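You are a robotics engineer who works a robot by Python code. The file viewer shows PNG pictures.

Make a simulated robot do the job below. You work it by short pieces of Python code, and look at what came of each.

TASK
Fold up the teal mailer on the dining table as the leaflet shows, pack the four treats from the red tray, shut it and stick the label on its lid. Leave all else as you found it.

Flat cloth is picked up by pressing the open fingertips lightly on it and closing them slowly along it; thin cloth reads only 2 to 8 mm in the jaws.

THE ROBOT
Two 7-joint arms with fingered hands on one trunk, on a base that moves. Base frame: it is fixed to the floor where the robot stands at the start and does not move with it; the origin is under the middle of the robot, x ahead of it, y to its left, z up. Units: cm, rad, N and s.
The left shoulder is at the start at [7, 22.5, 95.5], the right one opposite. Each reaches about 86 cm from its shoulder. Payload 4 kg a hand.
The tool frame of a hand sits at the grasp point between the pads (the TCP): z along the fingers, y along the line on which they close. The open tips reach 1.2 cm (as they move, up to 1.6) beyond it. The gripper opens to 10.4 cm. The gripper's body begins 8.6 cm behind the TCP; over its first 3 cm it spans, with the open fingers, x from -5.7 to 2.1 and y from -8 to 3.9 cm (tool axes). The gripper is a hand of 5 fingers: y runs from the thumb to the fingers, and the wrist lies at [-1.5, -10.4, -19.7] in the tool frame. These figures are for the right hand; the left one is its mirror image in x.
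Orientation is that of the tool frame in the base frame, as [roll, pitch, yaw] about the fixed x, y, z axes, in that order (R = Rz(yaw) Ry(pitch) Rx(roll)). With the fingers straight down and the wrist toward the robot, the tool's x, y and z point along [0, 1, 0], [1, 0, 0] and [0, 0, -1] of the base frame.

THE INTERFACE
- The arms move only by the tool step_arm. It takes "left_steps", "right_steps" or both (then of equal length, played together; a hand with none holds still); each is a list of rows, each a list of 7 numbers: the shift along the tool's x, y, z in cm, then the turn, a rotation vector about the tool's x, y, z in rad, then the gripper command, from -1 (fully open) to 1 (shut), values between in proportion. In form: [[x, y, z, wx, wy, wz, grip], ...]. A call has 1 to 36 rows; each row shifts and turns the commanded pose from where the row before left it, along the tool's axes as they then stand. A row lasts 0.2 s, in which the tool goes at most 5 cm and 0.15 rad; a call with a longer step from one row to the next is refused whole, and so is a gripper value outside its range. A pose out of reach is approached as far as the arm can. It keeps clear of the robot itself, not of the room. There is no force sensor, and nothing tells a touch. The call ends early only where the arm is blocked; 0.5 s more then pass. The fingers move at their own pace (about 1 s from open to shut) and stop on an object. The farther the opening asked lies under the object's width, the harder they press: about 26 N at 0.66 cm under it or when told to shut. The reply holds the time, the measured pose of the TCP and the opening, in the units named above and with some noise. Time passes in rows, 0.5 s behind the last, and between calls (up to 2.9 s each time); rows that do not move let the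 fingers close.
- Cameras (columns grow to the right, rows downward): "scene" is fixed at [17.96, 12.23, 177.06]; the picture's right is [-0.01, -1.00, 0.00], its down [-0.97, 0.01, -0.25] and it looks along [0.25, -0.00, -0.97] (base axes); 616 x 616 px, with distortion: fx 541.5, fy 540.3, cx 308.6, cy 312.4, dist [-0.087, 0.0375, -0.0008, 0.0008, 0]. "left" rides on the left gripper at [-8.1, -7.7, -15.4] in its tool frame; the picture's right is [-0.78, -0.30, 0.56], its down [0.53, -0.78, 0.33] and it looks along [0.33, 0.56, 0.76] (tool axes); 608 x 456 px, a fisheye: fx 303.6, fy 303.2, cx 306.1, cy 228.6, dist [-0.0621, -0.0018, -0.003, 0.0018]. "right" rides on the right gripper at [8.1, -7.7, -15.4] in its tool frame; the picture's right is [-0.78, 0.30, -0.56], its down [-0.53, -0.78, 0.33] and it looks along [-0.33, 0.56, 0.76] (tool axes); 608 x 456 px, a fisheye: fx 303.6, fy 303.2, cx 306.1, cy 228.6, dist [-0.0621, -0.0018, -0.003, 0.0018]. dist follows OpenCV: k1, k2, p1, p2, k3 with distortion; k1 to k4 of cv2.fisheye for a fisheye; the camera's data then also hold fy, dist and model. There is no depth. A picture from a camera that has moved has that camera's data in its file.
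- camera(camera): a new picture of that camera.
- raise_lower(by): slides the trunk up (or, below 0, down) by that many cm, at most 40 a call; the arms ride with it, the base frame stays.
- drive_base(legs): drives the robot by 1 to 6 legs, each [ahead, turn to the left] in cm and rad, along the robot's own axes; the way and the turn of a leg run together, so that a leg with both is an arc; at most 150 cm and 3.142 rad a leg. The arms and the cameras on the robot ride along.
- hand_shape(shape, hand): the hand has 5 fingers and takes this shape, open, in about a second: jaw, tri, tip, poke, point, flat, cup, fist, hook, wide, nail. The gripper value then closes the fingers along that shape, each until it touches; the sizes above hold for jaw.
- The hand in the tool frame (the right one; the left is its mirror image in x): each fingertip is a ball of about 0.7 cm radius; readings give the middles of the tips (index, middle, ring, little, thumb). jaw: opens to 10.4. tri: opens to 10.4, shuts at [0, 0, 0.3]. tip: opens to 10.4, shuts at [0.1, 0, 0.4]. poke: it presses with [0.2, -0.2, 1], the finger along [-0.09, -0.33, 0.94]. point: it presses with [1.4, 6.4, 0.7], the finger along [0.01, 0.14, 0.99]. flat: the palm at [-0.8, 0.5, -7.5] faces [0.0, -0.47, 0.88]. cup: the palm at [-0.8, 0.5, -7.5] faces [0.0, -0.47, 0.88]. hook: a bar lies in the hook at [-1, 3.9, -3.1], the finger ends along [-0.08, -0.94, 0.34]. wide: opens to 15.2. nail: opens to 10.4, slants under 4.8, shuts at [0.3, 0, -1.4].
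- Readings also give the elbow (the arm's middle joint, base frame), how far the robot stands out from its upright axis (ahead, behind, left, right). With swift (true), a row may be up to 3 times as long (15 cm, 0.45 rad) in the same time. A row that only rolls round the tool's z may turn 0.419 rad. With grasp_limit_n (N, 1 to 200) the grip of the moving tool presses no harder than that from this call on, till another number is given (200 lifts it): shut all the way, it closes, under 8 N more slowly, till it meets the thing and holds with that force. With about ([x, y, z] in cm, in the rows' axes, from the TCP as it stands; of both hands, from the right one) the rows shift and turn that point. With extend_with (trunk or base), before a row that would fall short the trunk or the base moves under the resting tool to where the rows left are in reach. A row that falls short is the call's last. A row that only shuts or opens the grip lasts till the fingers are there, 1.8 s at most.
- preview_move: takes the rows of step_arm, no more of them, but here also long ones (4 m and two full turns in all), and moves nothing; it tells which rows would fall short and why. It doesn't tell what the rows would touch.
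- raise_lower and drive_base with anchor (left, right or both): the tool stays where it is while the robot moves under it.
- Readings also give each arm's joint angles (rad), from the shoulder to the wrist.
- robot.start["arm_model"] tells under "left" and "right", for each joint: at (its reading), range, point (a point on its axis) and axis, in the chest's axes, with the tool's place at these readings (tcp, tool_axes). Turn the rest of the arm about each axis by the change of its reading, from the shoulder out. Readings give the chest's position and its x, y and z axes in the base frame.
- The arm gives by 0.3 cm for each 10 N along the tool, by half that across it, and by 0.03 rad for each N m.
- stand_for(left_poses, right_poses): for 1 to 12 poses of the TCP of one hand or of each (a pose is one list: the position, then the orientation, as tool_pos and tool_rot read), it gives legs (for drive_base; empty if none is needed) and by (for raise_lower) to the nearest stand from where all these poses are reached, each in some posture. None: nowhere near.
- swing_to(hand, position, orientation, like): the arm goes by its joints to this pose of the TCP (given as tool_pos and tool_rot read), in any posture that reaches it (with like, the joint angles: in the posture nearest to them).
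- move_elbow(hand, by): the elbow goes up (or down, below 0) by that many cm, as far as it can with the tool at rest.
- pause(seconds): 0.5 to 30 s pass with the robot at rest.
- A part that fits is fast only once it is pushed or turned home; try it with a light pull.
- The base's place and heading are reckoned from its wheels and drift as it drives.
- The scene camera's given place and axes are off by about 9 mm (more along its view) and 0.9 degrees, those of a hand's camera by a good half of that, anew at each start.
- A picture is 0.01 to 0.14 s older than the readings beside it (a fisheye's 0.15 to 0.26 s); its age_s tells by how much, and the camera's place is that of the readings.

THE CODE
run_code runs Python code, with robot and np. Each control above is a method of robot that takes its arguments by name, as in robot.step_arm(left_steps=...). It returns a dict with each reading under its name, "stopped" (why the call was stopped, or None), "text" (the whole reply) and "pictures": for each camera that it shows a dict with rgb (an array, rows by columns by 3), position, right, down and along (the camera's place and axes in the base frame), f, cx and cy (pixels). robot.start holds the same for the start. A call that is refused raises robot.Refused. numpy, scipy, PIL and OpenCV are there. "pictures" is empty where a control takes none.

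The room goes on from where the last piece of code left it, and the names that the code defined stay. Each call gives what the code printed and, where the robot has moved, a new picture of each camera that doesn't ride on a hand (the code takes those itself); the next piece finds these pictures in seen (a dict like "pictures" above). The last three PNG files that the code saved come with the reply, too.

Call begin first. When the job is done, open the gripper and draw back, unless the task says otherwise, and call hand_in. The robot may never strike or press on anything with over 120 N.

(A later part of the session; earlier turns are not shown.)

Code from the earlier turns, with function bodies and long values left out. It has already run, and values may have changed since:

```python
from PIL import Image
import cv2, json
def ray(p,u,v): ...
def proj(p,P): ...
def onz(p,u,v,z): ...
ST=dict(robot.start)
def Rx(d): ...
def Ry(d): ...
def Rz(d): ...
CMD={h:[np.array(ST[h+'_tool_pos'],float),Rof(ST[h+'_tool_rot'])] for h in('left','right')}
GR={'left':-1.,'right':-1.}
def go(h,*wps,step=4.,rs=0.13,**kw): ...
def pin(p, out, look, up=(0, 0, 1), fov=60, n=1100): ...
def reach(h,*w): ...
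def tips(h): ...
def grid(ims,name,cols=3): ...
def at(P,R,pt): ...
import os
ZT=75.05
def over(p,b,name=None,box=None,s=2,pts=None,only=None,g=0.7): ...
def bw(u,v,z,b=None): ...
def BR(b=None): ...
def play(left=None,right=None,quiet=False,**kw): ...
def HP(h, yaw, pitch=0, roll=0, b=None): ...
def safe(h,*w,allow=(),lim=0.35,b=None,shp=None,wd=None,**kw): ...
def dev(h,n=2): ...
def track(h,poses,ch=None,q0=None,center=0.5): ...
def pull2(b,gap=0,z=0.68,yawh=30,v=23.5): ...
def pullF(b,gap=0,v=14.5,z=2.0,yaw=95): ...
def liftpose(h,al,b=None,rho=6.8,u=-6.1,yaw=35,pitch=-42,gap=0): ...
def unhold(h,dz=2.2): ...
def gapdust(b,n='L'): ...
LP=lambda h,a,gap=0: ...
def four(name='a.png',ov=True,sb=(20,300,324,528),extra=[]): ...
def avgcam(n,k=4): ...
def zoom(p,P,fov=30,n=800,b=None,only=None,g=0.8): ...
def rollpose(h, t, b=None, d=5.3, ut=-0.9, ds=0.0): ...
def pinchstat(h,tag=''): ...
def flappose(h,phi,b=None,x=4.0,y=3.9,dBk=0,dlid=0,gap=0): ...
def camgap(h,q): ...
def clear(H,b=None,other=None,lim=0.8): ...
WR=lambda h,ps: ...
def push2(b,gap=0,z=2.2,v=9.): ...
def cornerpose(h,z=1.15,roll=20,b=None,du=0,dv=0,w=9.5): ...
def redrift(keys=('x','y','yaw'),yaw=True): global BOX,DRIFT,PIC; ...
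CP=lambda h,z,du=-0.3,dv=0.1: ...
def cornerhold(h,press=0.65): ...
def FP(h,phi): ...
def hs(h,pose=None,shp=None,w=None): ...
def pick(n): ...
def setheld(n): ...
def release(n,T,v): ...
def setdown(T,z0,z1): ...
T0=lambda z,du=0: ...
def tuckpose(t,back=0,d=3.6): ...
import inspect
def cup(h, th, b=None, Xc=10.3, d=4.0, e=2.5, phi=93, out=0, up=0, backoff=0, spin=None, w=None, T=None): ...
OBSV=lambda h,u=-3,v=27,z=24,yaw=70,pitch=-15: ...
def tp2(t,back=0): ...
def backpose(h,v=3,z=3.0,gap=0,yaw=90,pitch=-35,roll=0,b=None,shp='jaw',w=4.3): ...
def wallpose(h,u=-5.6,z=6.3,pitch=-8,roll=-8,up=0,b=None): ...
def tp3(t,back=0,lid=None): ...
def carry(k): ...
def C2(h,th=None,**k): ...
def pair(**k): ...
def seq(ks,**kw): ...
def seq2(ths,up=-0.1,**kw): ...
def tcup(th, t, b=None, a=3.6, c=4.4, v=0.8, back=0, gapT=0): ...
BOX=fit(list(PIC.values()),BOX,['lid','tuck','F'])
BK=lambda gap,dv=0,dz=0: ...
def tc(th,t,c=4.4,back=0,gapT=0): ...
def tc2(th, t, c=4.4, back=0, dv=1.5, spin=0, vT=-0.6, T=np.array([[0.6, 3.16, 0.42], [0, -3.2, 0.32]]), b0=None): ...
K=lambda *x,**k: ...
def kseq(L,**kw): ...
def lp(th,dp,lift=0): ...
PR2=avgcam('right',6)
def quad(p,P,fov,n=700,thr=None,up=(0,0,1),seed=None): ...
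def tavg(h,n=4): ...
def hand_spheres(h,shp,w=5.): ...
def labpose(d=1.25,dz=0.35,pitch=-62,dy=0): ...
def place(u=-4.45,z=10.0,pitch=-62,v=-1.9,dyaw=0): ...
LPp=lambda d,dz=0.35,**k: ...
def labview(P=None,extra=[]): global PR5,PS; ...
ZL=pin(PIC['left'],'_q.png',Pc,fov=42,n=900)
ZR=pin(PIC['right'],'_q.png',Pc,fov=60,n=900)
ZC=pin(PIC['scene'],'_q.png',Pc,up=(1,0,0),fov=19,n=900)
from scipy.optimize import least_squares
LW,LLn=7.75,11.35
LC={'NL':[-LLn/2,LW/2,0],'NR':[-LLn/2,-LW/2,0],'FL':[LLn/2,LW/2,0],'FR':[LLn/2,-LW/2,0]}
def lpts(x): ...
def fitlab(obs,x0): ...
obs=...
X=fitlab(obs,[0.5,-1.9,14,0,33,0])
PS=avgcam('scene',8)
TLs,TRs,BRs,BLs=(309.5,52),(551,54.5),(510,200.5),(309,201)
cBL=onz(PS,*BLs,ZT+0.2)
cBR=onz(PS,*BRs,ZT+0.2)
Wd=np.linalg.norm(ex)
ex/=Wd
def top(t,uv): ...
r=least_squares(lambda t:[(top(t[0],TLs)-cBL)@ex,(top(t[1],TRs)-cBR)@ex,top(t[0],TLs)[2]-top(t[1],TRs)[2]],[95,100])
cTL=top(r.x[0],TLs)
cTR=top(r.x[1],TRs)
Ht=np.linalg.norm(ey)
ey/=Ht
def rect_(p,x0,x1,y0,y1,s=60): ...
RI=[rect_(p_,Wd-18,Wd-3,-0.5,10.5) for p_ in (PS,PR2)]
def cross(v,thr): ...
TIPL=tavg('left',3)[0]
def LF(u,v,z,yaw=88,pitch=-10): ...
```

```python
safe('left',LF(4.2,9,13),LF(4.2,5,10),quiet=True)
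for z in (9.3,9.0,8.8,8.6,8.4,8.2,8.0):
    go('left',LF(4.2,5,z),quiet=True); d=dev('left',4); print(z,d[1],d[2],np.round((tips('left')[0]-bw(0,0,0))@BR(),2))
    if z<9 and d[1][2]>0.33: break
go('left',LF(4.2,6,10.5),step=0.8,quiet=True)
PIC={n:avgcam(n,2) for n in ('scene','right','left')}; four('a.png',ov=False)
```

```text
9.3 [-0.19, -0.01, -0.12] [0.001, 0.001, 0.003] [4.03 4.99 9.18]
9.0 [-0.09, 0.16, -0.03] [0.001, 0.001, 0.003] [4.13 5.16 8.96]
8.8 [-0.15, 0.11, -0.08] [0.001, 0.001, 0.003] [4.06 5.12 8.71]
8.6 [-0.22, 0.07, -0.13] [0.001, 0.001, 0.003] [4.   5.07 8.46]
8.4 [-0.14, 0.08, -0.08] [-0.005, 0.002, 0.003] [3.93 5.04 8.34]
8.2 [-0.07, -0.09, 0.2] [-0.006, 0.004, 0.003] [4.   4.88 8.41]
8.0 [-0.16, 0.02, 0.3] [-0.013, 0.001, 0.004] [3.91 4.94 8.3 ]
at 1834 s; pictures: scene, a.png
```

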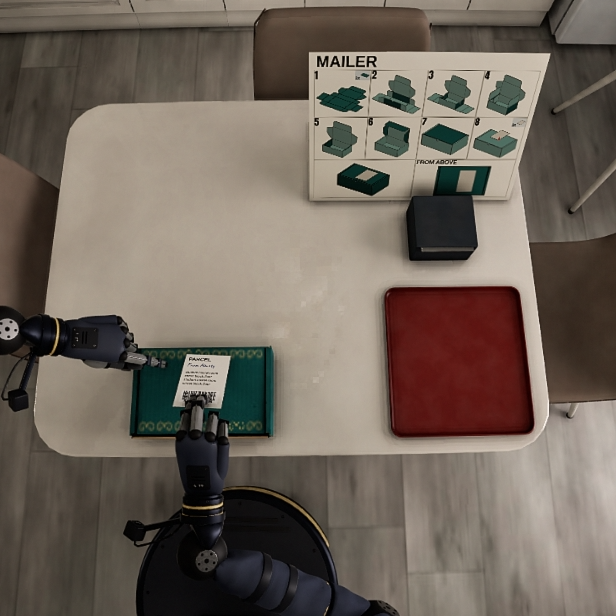

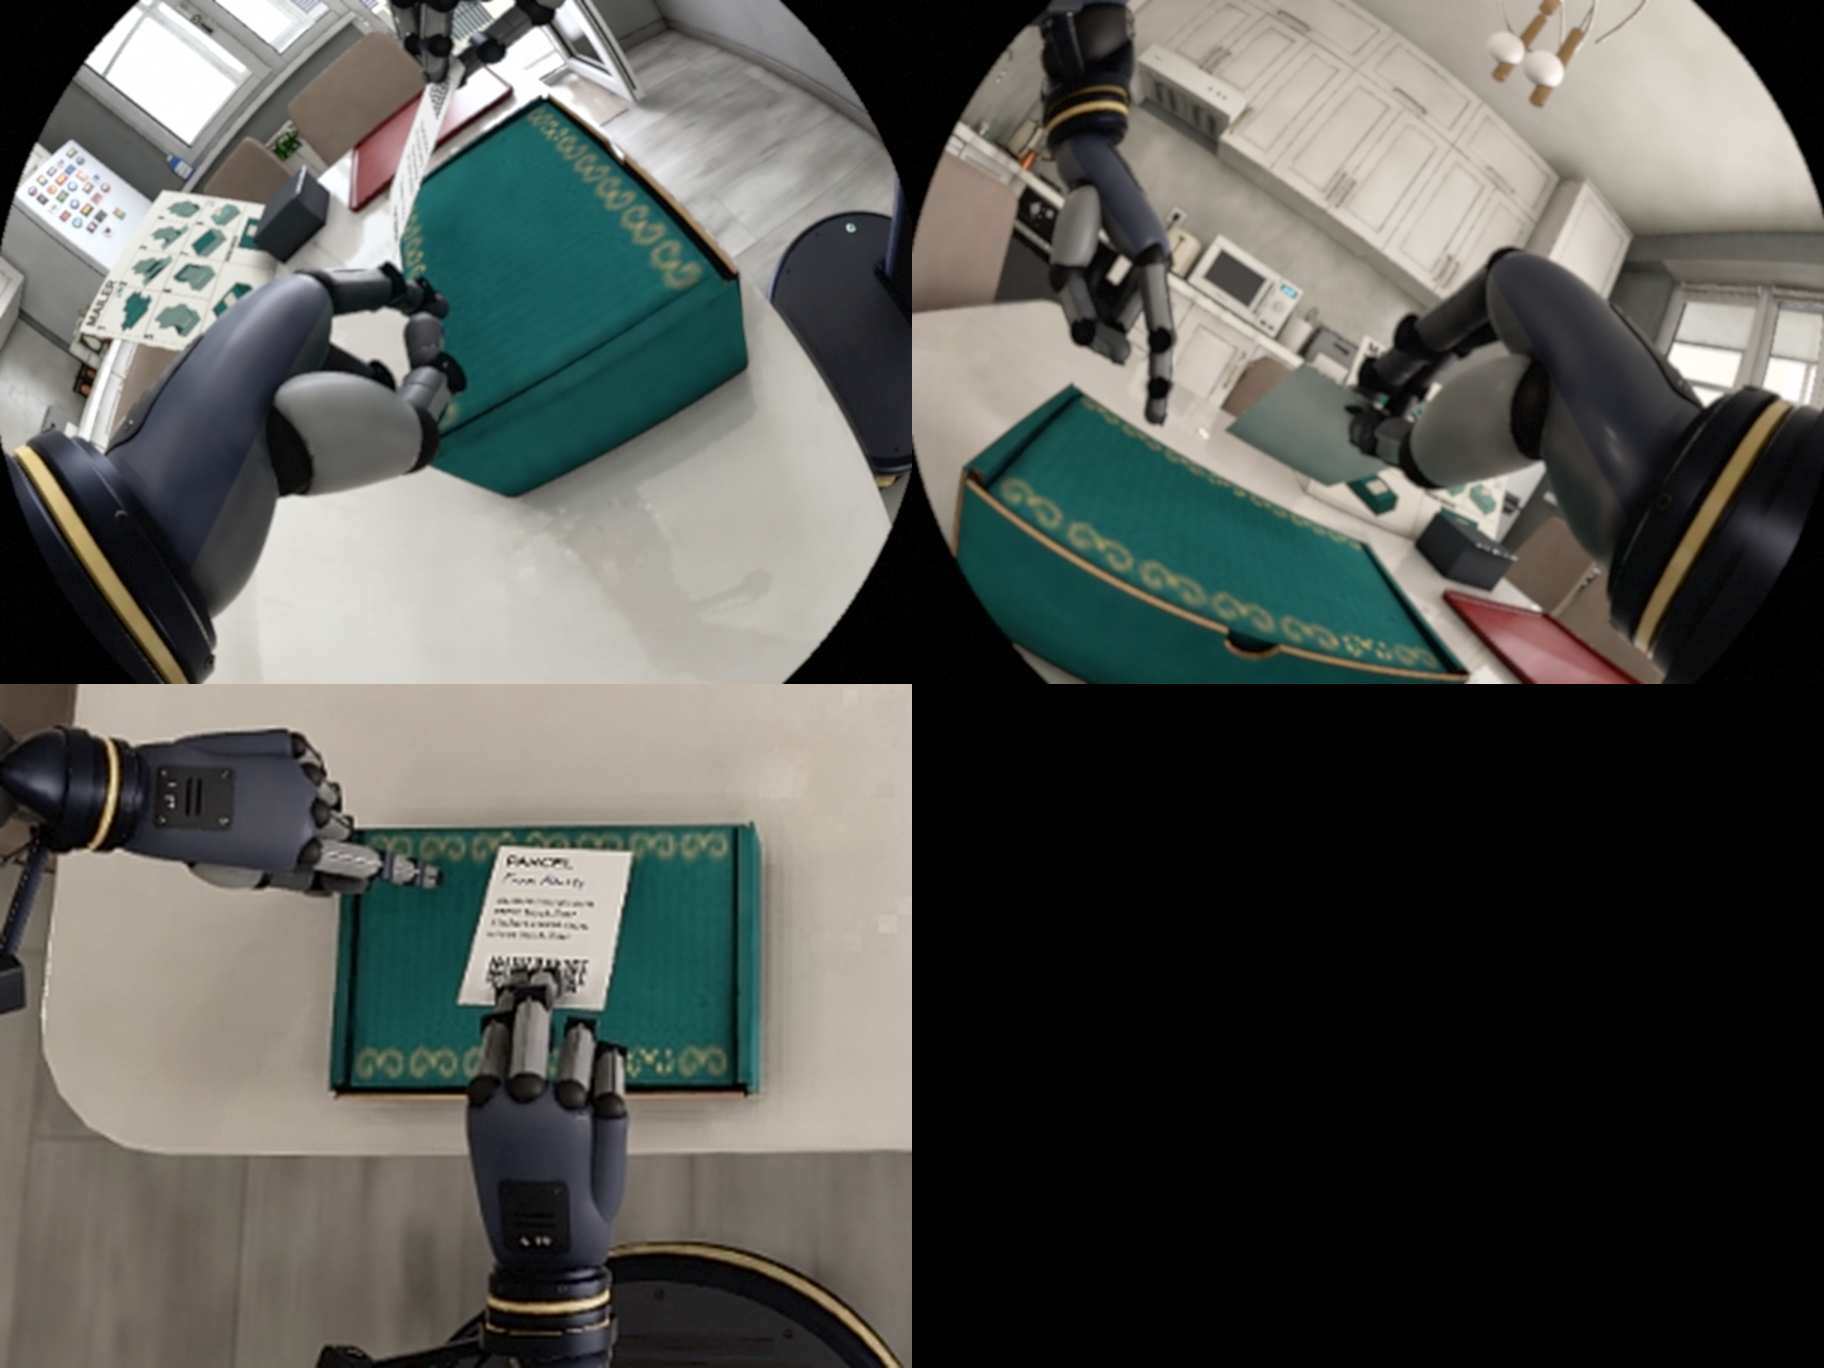

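```python
from scipy.ndimage import map_coordinates, gaussian_filter1d
def labfit(x0,mode='air',show=True,k=2):
    global ZC,ZR,ZL,PIC
    PIC={n:avgcam(n,k if n=='scene' else 1) for n in ('scene','right','left')}; Pc=bw(0.5,-1.9,10)
    ZC=pin(PIC['scene'],'_q.png',Pc,up=(1,0,0),fov=19,n=900); ZR=pin(PIC['right'],'_q.png',bw(1,-2,10),fov=60,n=900); ZL=pin(PIC['left'],'_q.png',bw(0,-2,9),fov=55,n=900); os.remove('_q.png')
    G=ZC['rgb'][...,0].astype(float); x=np.array(x0,float); T=tips('right'); pinch=(T[0]+T[1])/4+T[4]/2
    for rad in (26,12,7):
        P=lpts(x); obs=[]
        for a,b_,ts in (('NL','FL',np.linspace(.06,.94,12)),('FL','FR',np.linspace(.08,.92,10)),('FR','NR',np.linspace(.06,.94,12)),('NR','NL',[.06,.11,.16,.84,.89,.94] if mode!='flat' else np.linspace(.08,.92,10))):
            A,B=proj(ZC,[P[a],P[b_]]); n=np.array([(B-A)[1],-(B-A)[0]]); n/=np.linalg.norm(n)
            if n@(A-proj(ZC,[bw(*x[:3])])[0])<0: n=-n
            for t in ts:
                c=A+(B-A)*t; s=np.arange(-rad,rad+.1,.5); v=map_coordinates(G,[c[1]+n[1]*s,c[0]+n[0]*s],order=1); g=-gaussian_filter1d(v,3,order=1); i=g.argmax()
                if g[i]>3.0: obs.append((a,b_,ray(ZC,*(c+n*s[i]))[1]))
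        def f(x):
            P=lpts(x); r=[]
            for a,b_,d in obs:
                m=np.cross(P[b_]-P[a],d); r.append((P[a]-ZC['position'])@m/np.linalg.norm(m))
            N=BR()@Rz(x[3])@Ry(x[4])@Rx(x[5])[:,2]
            if mode=='air': r+=[3*(pinch-bw(*x[:3]))@N,0.5*(x[4]-33),0.3*(x[5]+1.5)]
            elif mode=='edge': r+=[3*(pinch-bw(*x[:3]))@N,3*(P['FL'][2]-ZT-7.85),3*(P['FR'][2]-ZT-7.85)]
            else: r+=[3*(x[2]-7.8),x[4]+0.8,x[5]]
            return np.array(r)
        r=least_squares(f,x,loss='soft_l1',f_scale=0.08); x=r.x
    Q={k_:(v-bw(0,0,0))@BR() for k_,v in lpts(x).items()}
    print('label',np.round(x,2),'n',len(obs),'far mid',np.round((Q['FL']+Q['FR'])/2,2),'near mid',np.round((Q['NL']+Q['NR'])/2,2),'pinch',np.round((pinch-bw(0,0,0))@BR(),2),'w',ST['right_gripper_width'])
    if show: grid([over(Z,None,s=1,g=1.1,pts=list(lpts(x).values())) for Z in (ZL,ZR,ZC)],'a.png',2)
    return x
X=labfit(X+[0,0,0,-3,0,0])
```

```text
label [ 0.89 -1.55 14.3  -3.29 32.88 -1.42] n 40 far mid [ 5.65 -1.82 11.22] near mid [-3.86 -1.28 17.38] pinch [-3.12 -1.91 16.89] w 0.0
at 1834 s; pictures: a.png
```

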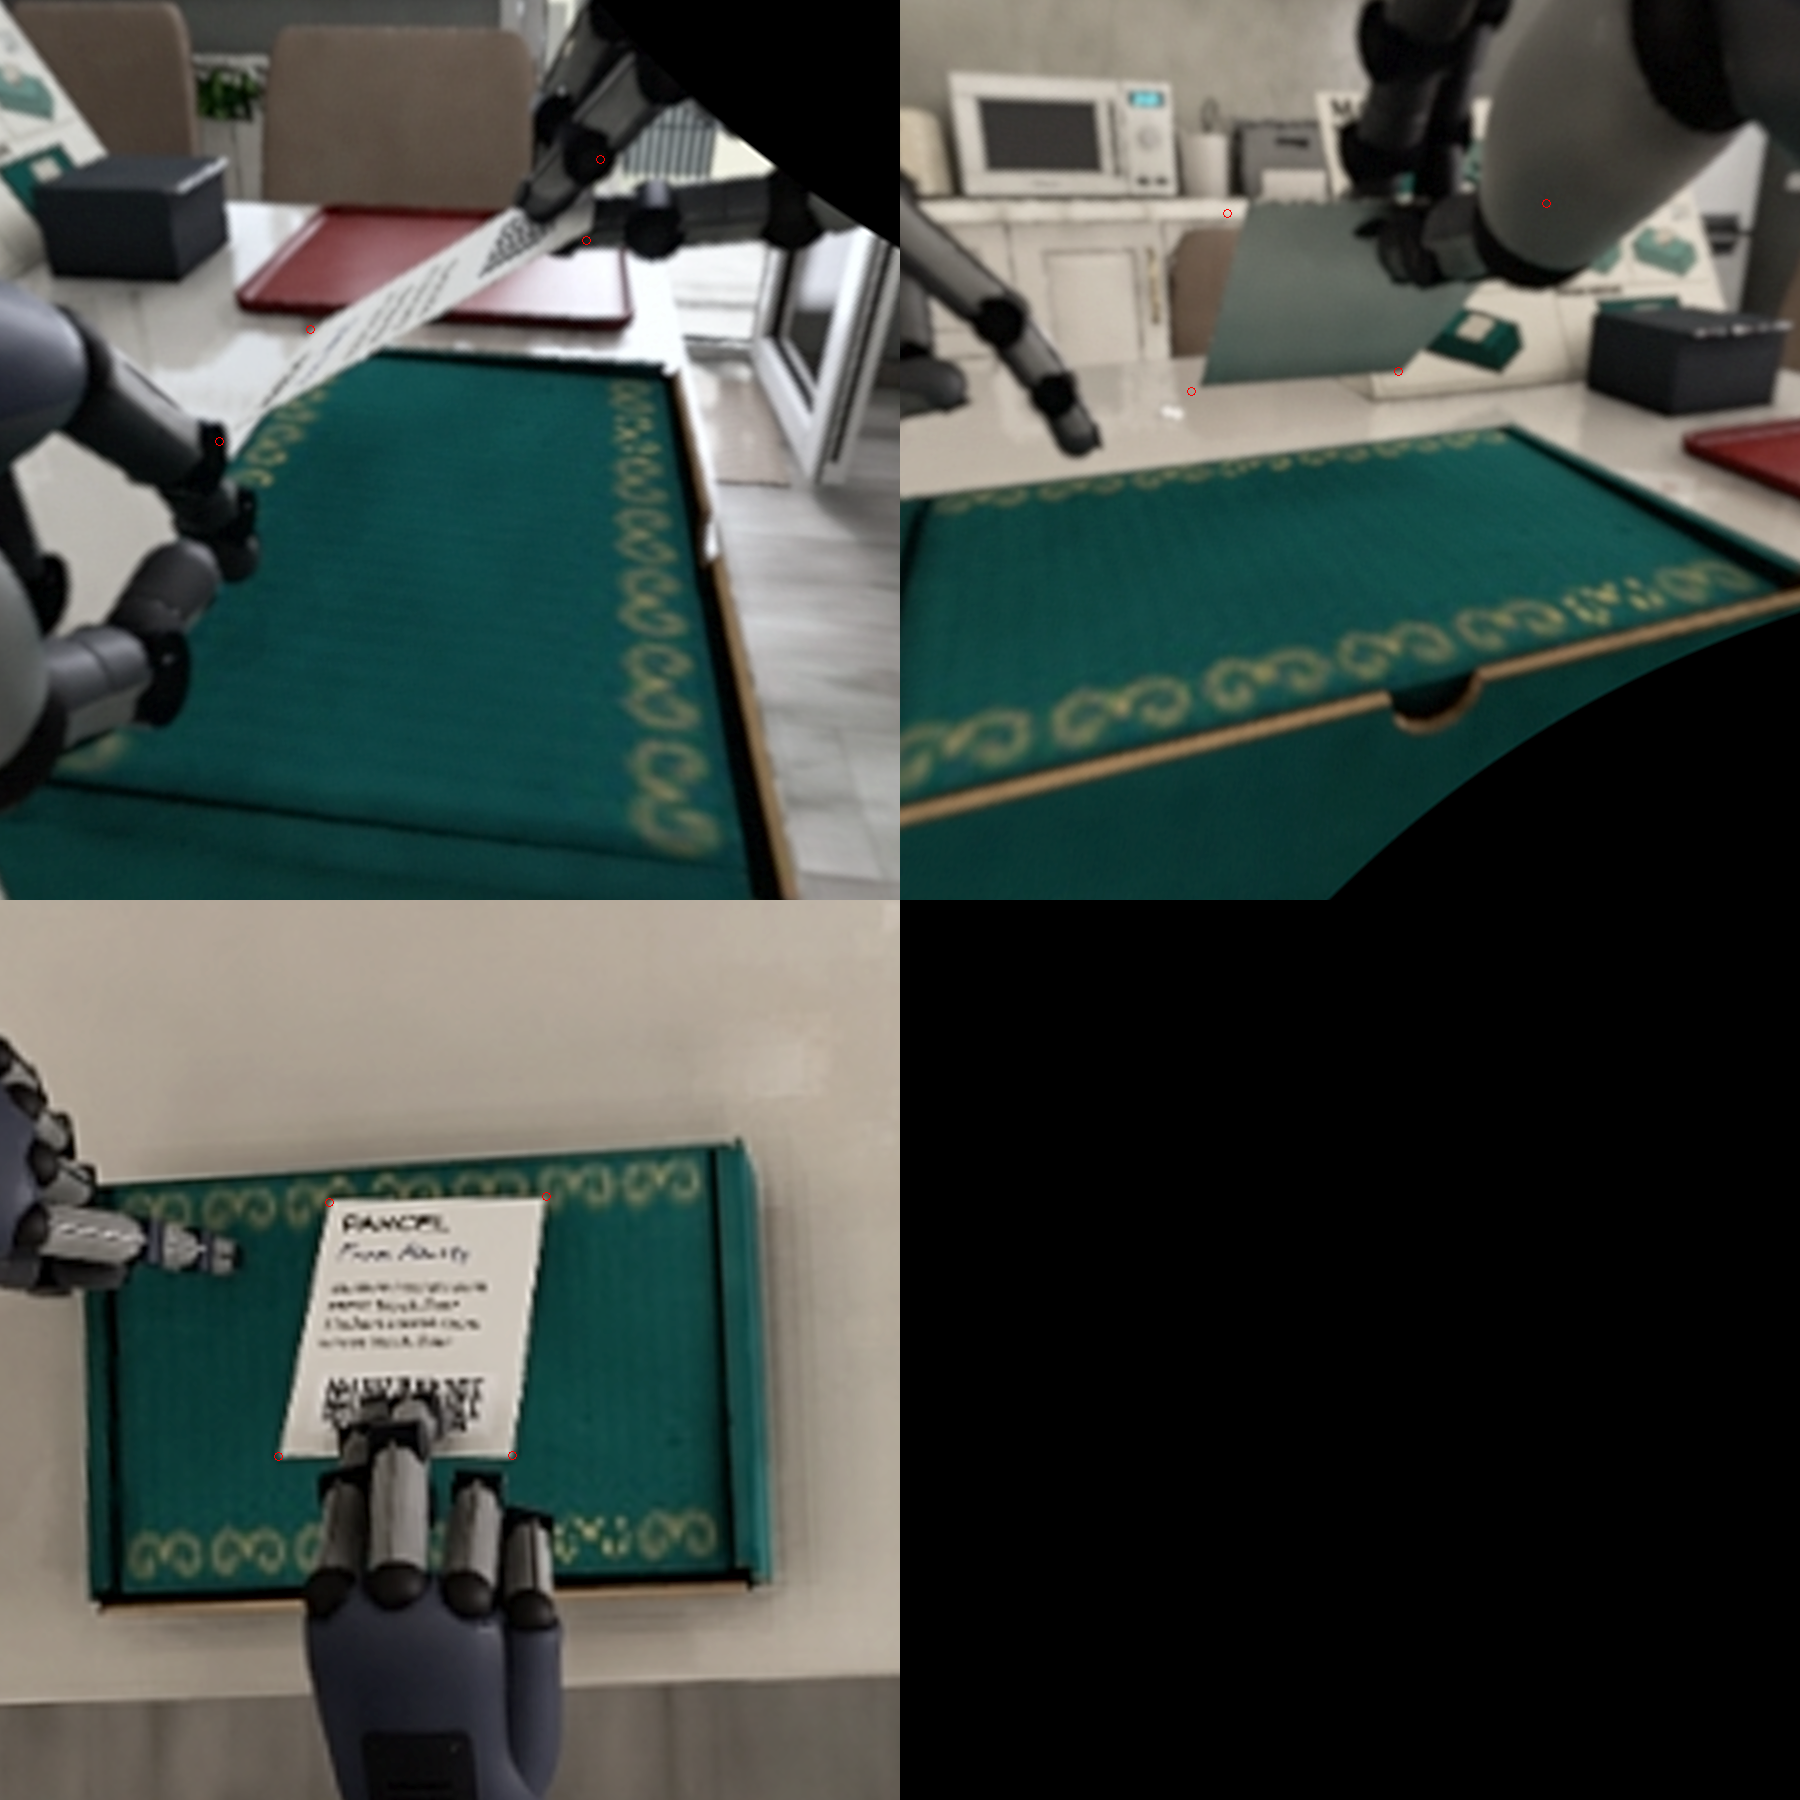

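```python
FT=np.array([5.78,-2.15,7.85])
def moveLabel(X,pitch,far,**kw):
    R0=BR()@Rz(X[3])@Ry(X[4])@Rx(X[5]); c0=bw(*X[:3]); R1=BR()@Ry(pitch); c1=bw(*far)-R1@[LLn/2,0,0]; Q=R1@R0.T
    p,R=CMD['right']; go('right',(c1+Q@(p-c0),Q@R),step=0.8,rs=0.04,**kw); return np.r_[(c1-bw(0,0,0))@BR(),0,pitch,0]
X0=moveLabel(X,25,FT+[0,0,0.7])
_src=inspect.getsource(labfit).replace('x[4]-33','x[4]-PITCH0').replace('x[5]+1.5','x[5]'); exec(_src); PITCH0=25
X=labfit(X0)
```

```text
right pos [25.05 28.23 88.15] err [0.41 0.15 0.04] rerr [-0.001, -0.003, -0.005] w 0.0 q [ 0.    0.36 -1.11  2.02 -1.64 -1.07  1.59] elb [-9.88 -3.42 84.01]
label [ 0.73 -2.23 10.91 -0.86 24.87  0.02] n 40 far mid [ 5.87 -2.31  8.52] near mid [-4.42 -2.15 13.29] pinch [-3.41 -2.56 12.82] w 0.0
at 1836 s; pictures: scene, a.png
```

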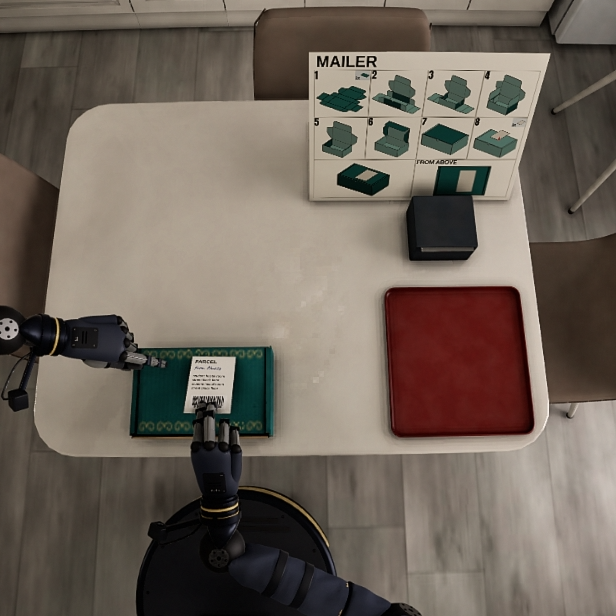

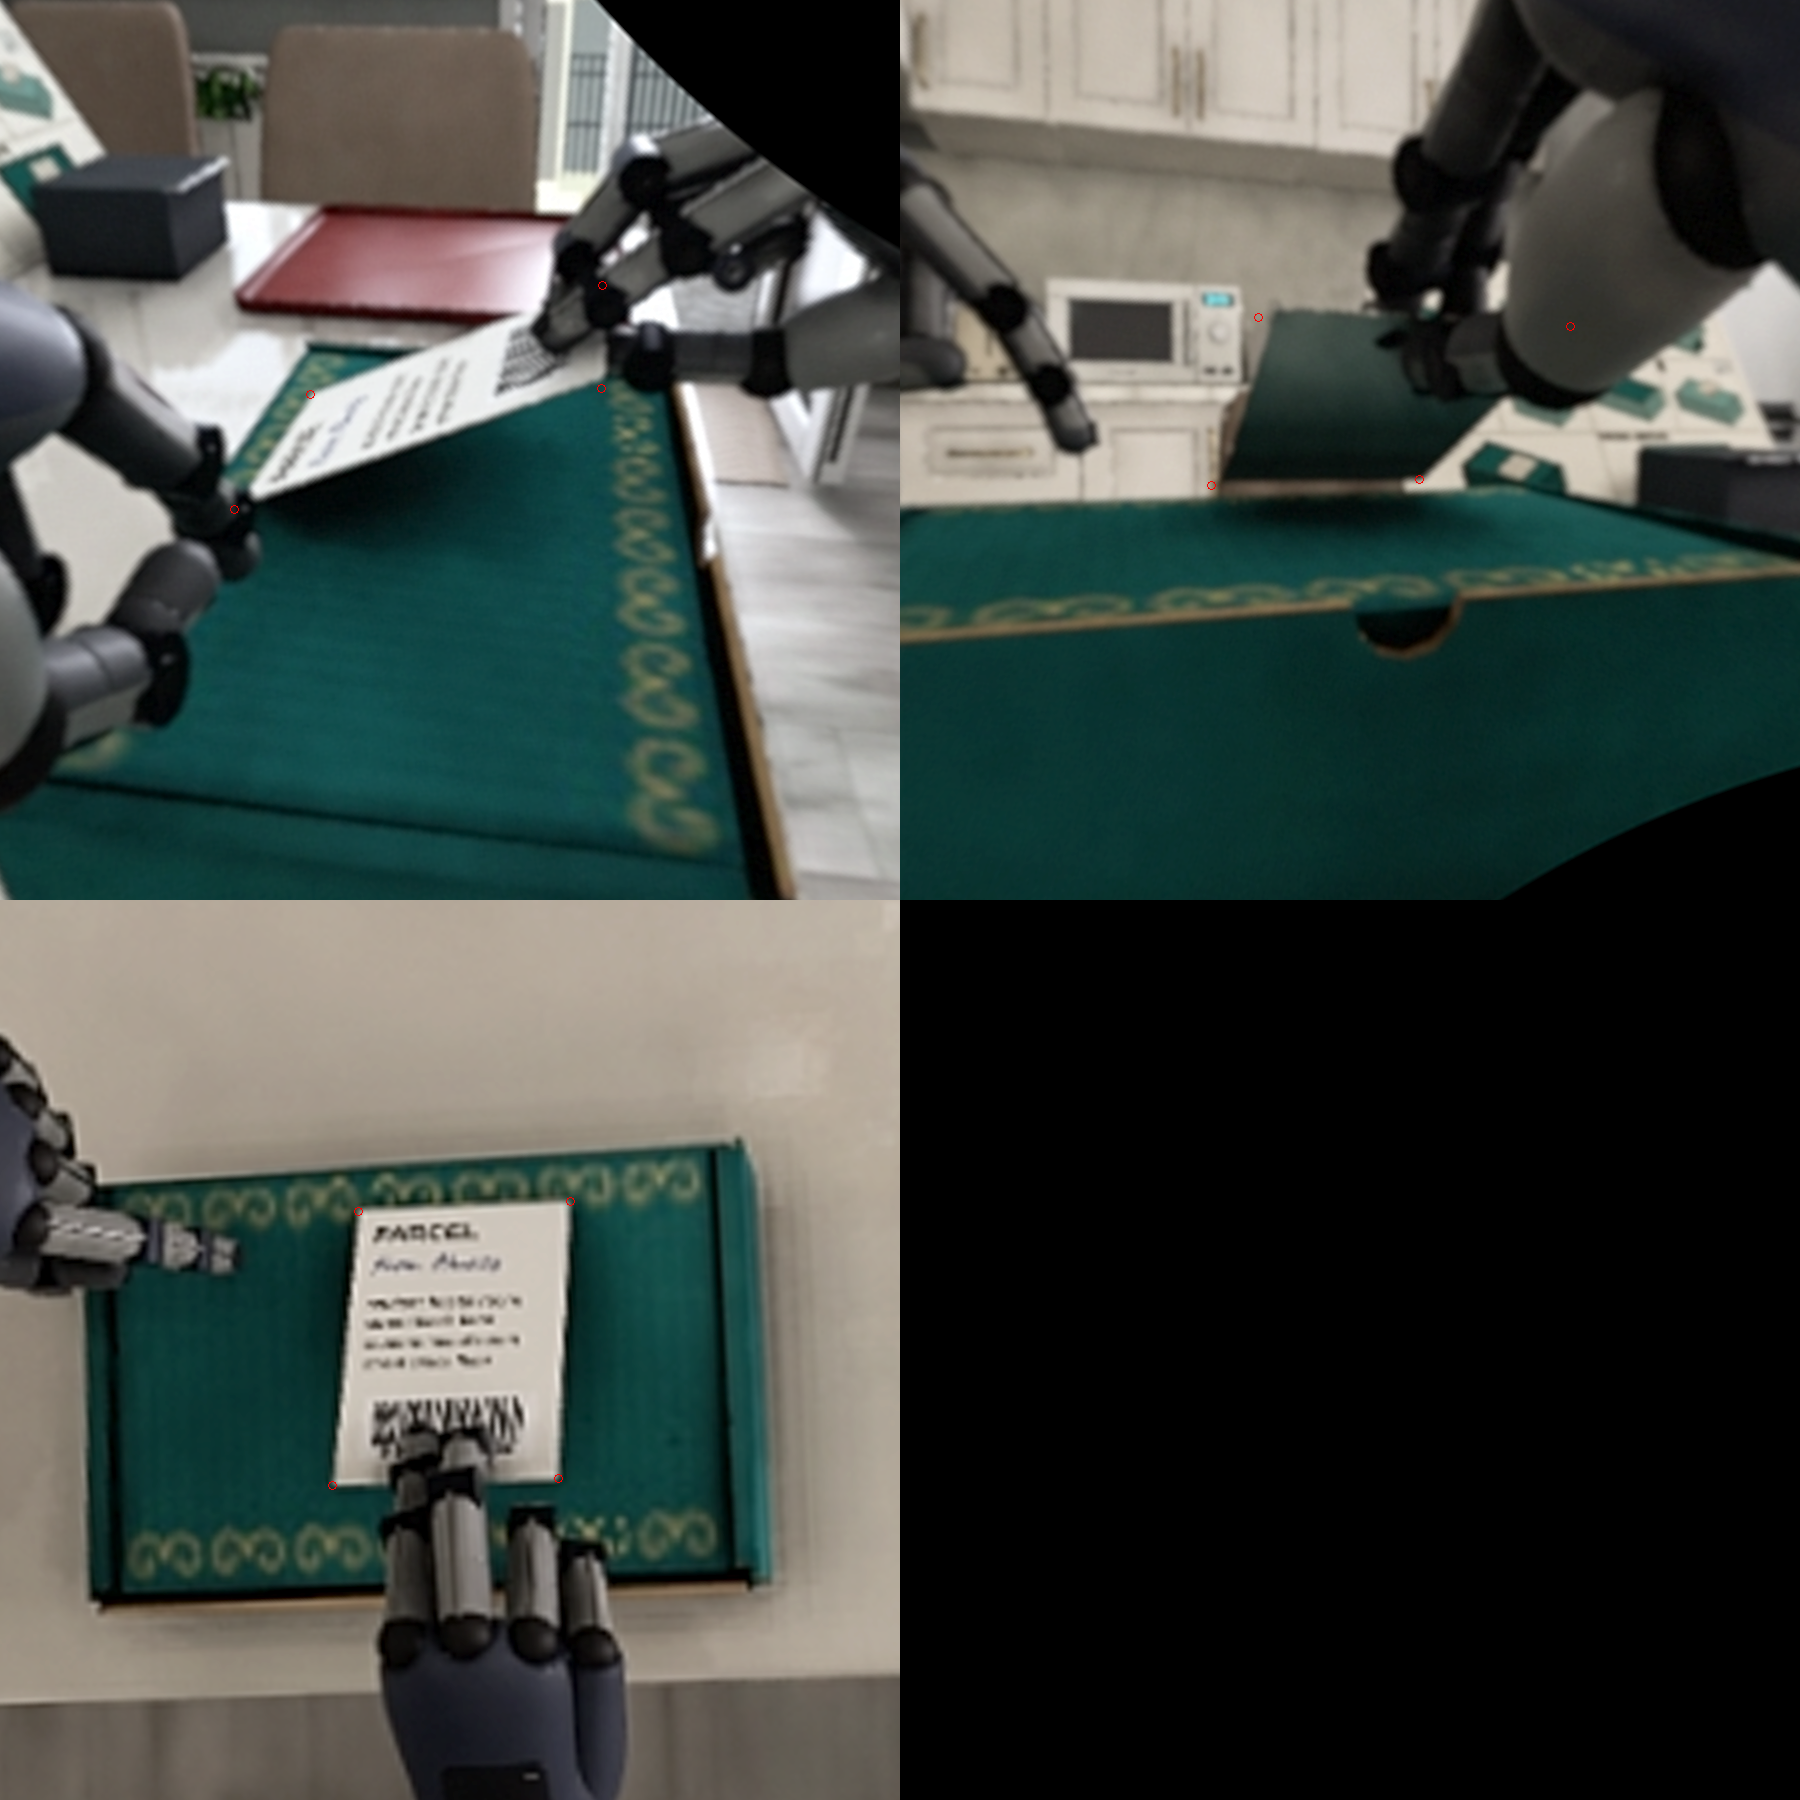

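```python
Xc=X.copy(); Xc[3]-=0.3; Xc[5]=0
X0=moveLabel(Xc,24.9,FT+[0,0,0.45],quiet=True)
p,R=CMD['right']; rho=10.25
def piv(a,dz): 
    a0=np.radians(24.9); a=np.radians(a)
    return (p+BR()@[-rho*(np.cos(a)-np.cos(a0)),0,rho*(np.sin(a)-np.sin(a0))+dz],R,GR['right'])
play(right=[piv(24.9,-0.25),piv(24.9,-0.45)]+[piv(a,-0.45) for a in (23,21,19,17,15,13.5,12)])
X=labfit([0.2,-2.15,9.0,0,12,0],'edge'); print(np.round((tips('right')[[0,1,4]]-bw(0,0,0))@BR(),2))
```

```text
right pos [24.24 28.09 85.37] err [0.41 0.05 0.11] rerr [0.008, -0.003, -0.007] w 0.0 q [-0.01  0.38 -1.13  1.95 -1.71 -1.1   1.71] elb [-10.31  -3.72  84.05]
label [ 0.3  -2.15  9.05  1.46 12.13 -0.13] n 40 far mid [ 5.85 -2.01  7.86] near mid [-5.25 -2.29 10.25] pinch [-4.27 -2.75 10.06] w 0.0
[[-4.01 -1.81 10.52]
 [-4.05 -3.69 10.65]
 [-4.51 -2.75  9.53]]
at 1838 s; pictures: scene, a.png
```

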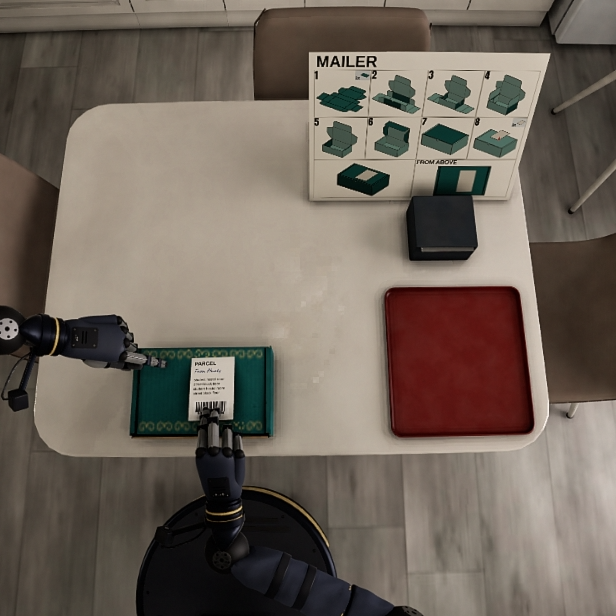

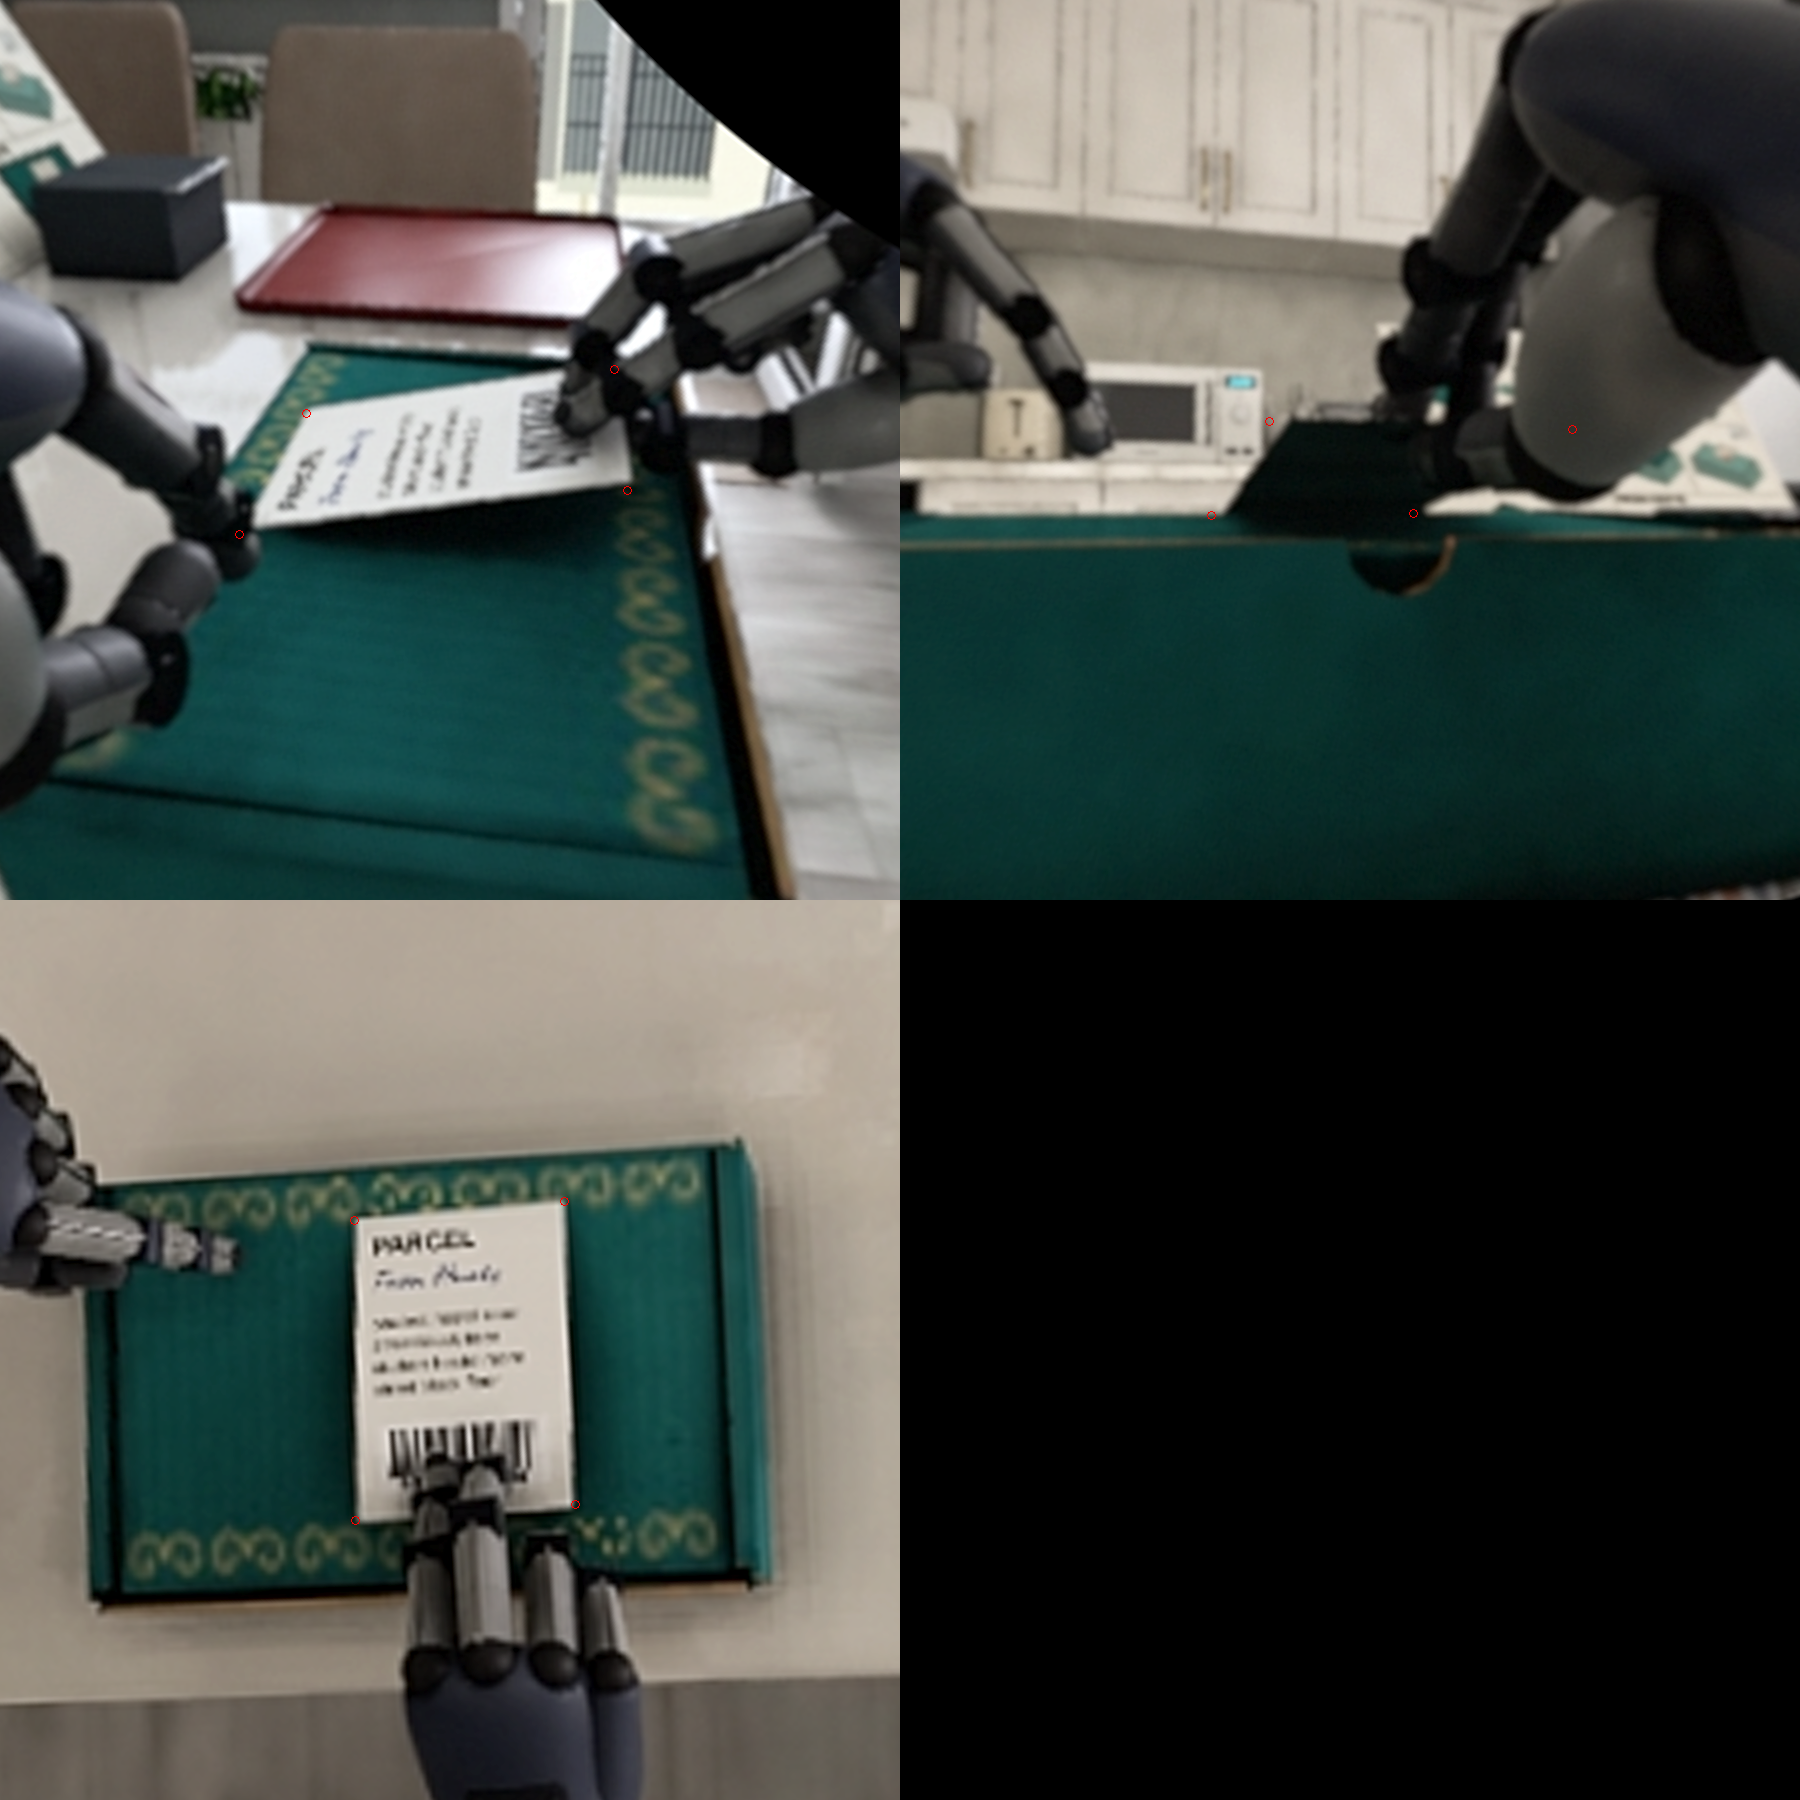

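```python
p,R=CMD['right']; c=bw(2.5,-2.1,9); Q=Rz(-1.1)
go('right',(c+Q@(p-c)+BR()@[-0.1,0,-0.12],Q@R),step=0.1,quiet=True)
go('left',LF(4.6,1,10.2),LF(4.6,-2.2,9.6),step=2,quiet=True)
d0=dev('left',2); print(d0)
for z in (9.0,8.8,8.65,8.5):
    go('left',LF(4.6,-2.2,z),quiet=True); d=dev('left',2); print(z,d[1],d[2],np.round((tips('left')[0]-bw(0,0,0))@BR(),2))
    if d[2][0]-d0[2][0]<-0.0045: break
X=labfit(X,'edge')
```

```text
(0.17012977638544774, [0.01, -0.02, -0.17], [-0.0, 0.002, 0.003])
9.0 [-0.07, 0.06, -0.16] [-0.0, 0.002, 0.003] [ 4.42 -2.17  8.8 ]
8.8 [-0.01, -0.04, 0.04] [-0.003, 0.001, 0.004] [ 4.52 -2.29  8.96]
8.65 [0.04, -0.1, -0.08] [-0.004, 0.002, 0.004] [ 4.46 -2.34  8.6 ]
8.5 [0.04, -0.11, 0.03] [-0.007, 0.004, 0.003] [ 4.53 -2.25  8.5 ]
label [ 0.13 -2.06  8.92 -0.03 10.76 -0.09] n 37 far mid [ 5.7  -2.07  7.86] near mid [-5.45 -2.06  9.98] pinch [-4.7  -2.66  9.85] w 0.0
at 1848 s; pictures: scene, a.png
```

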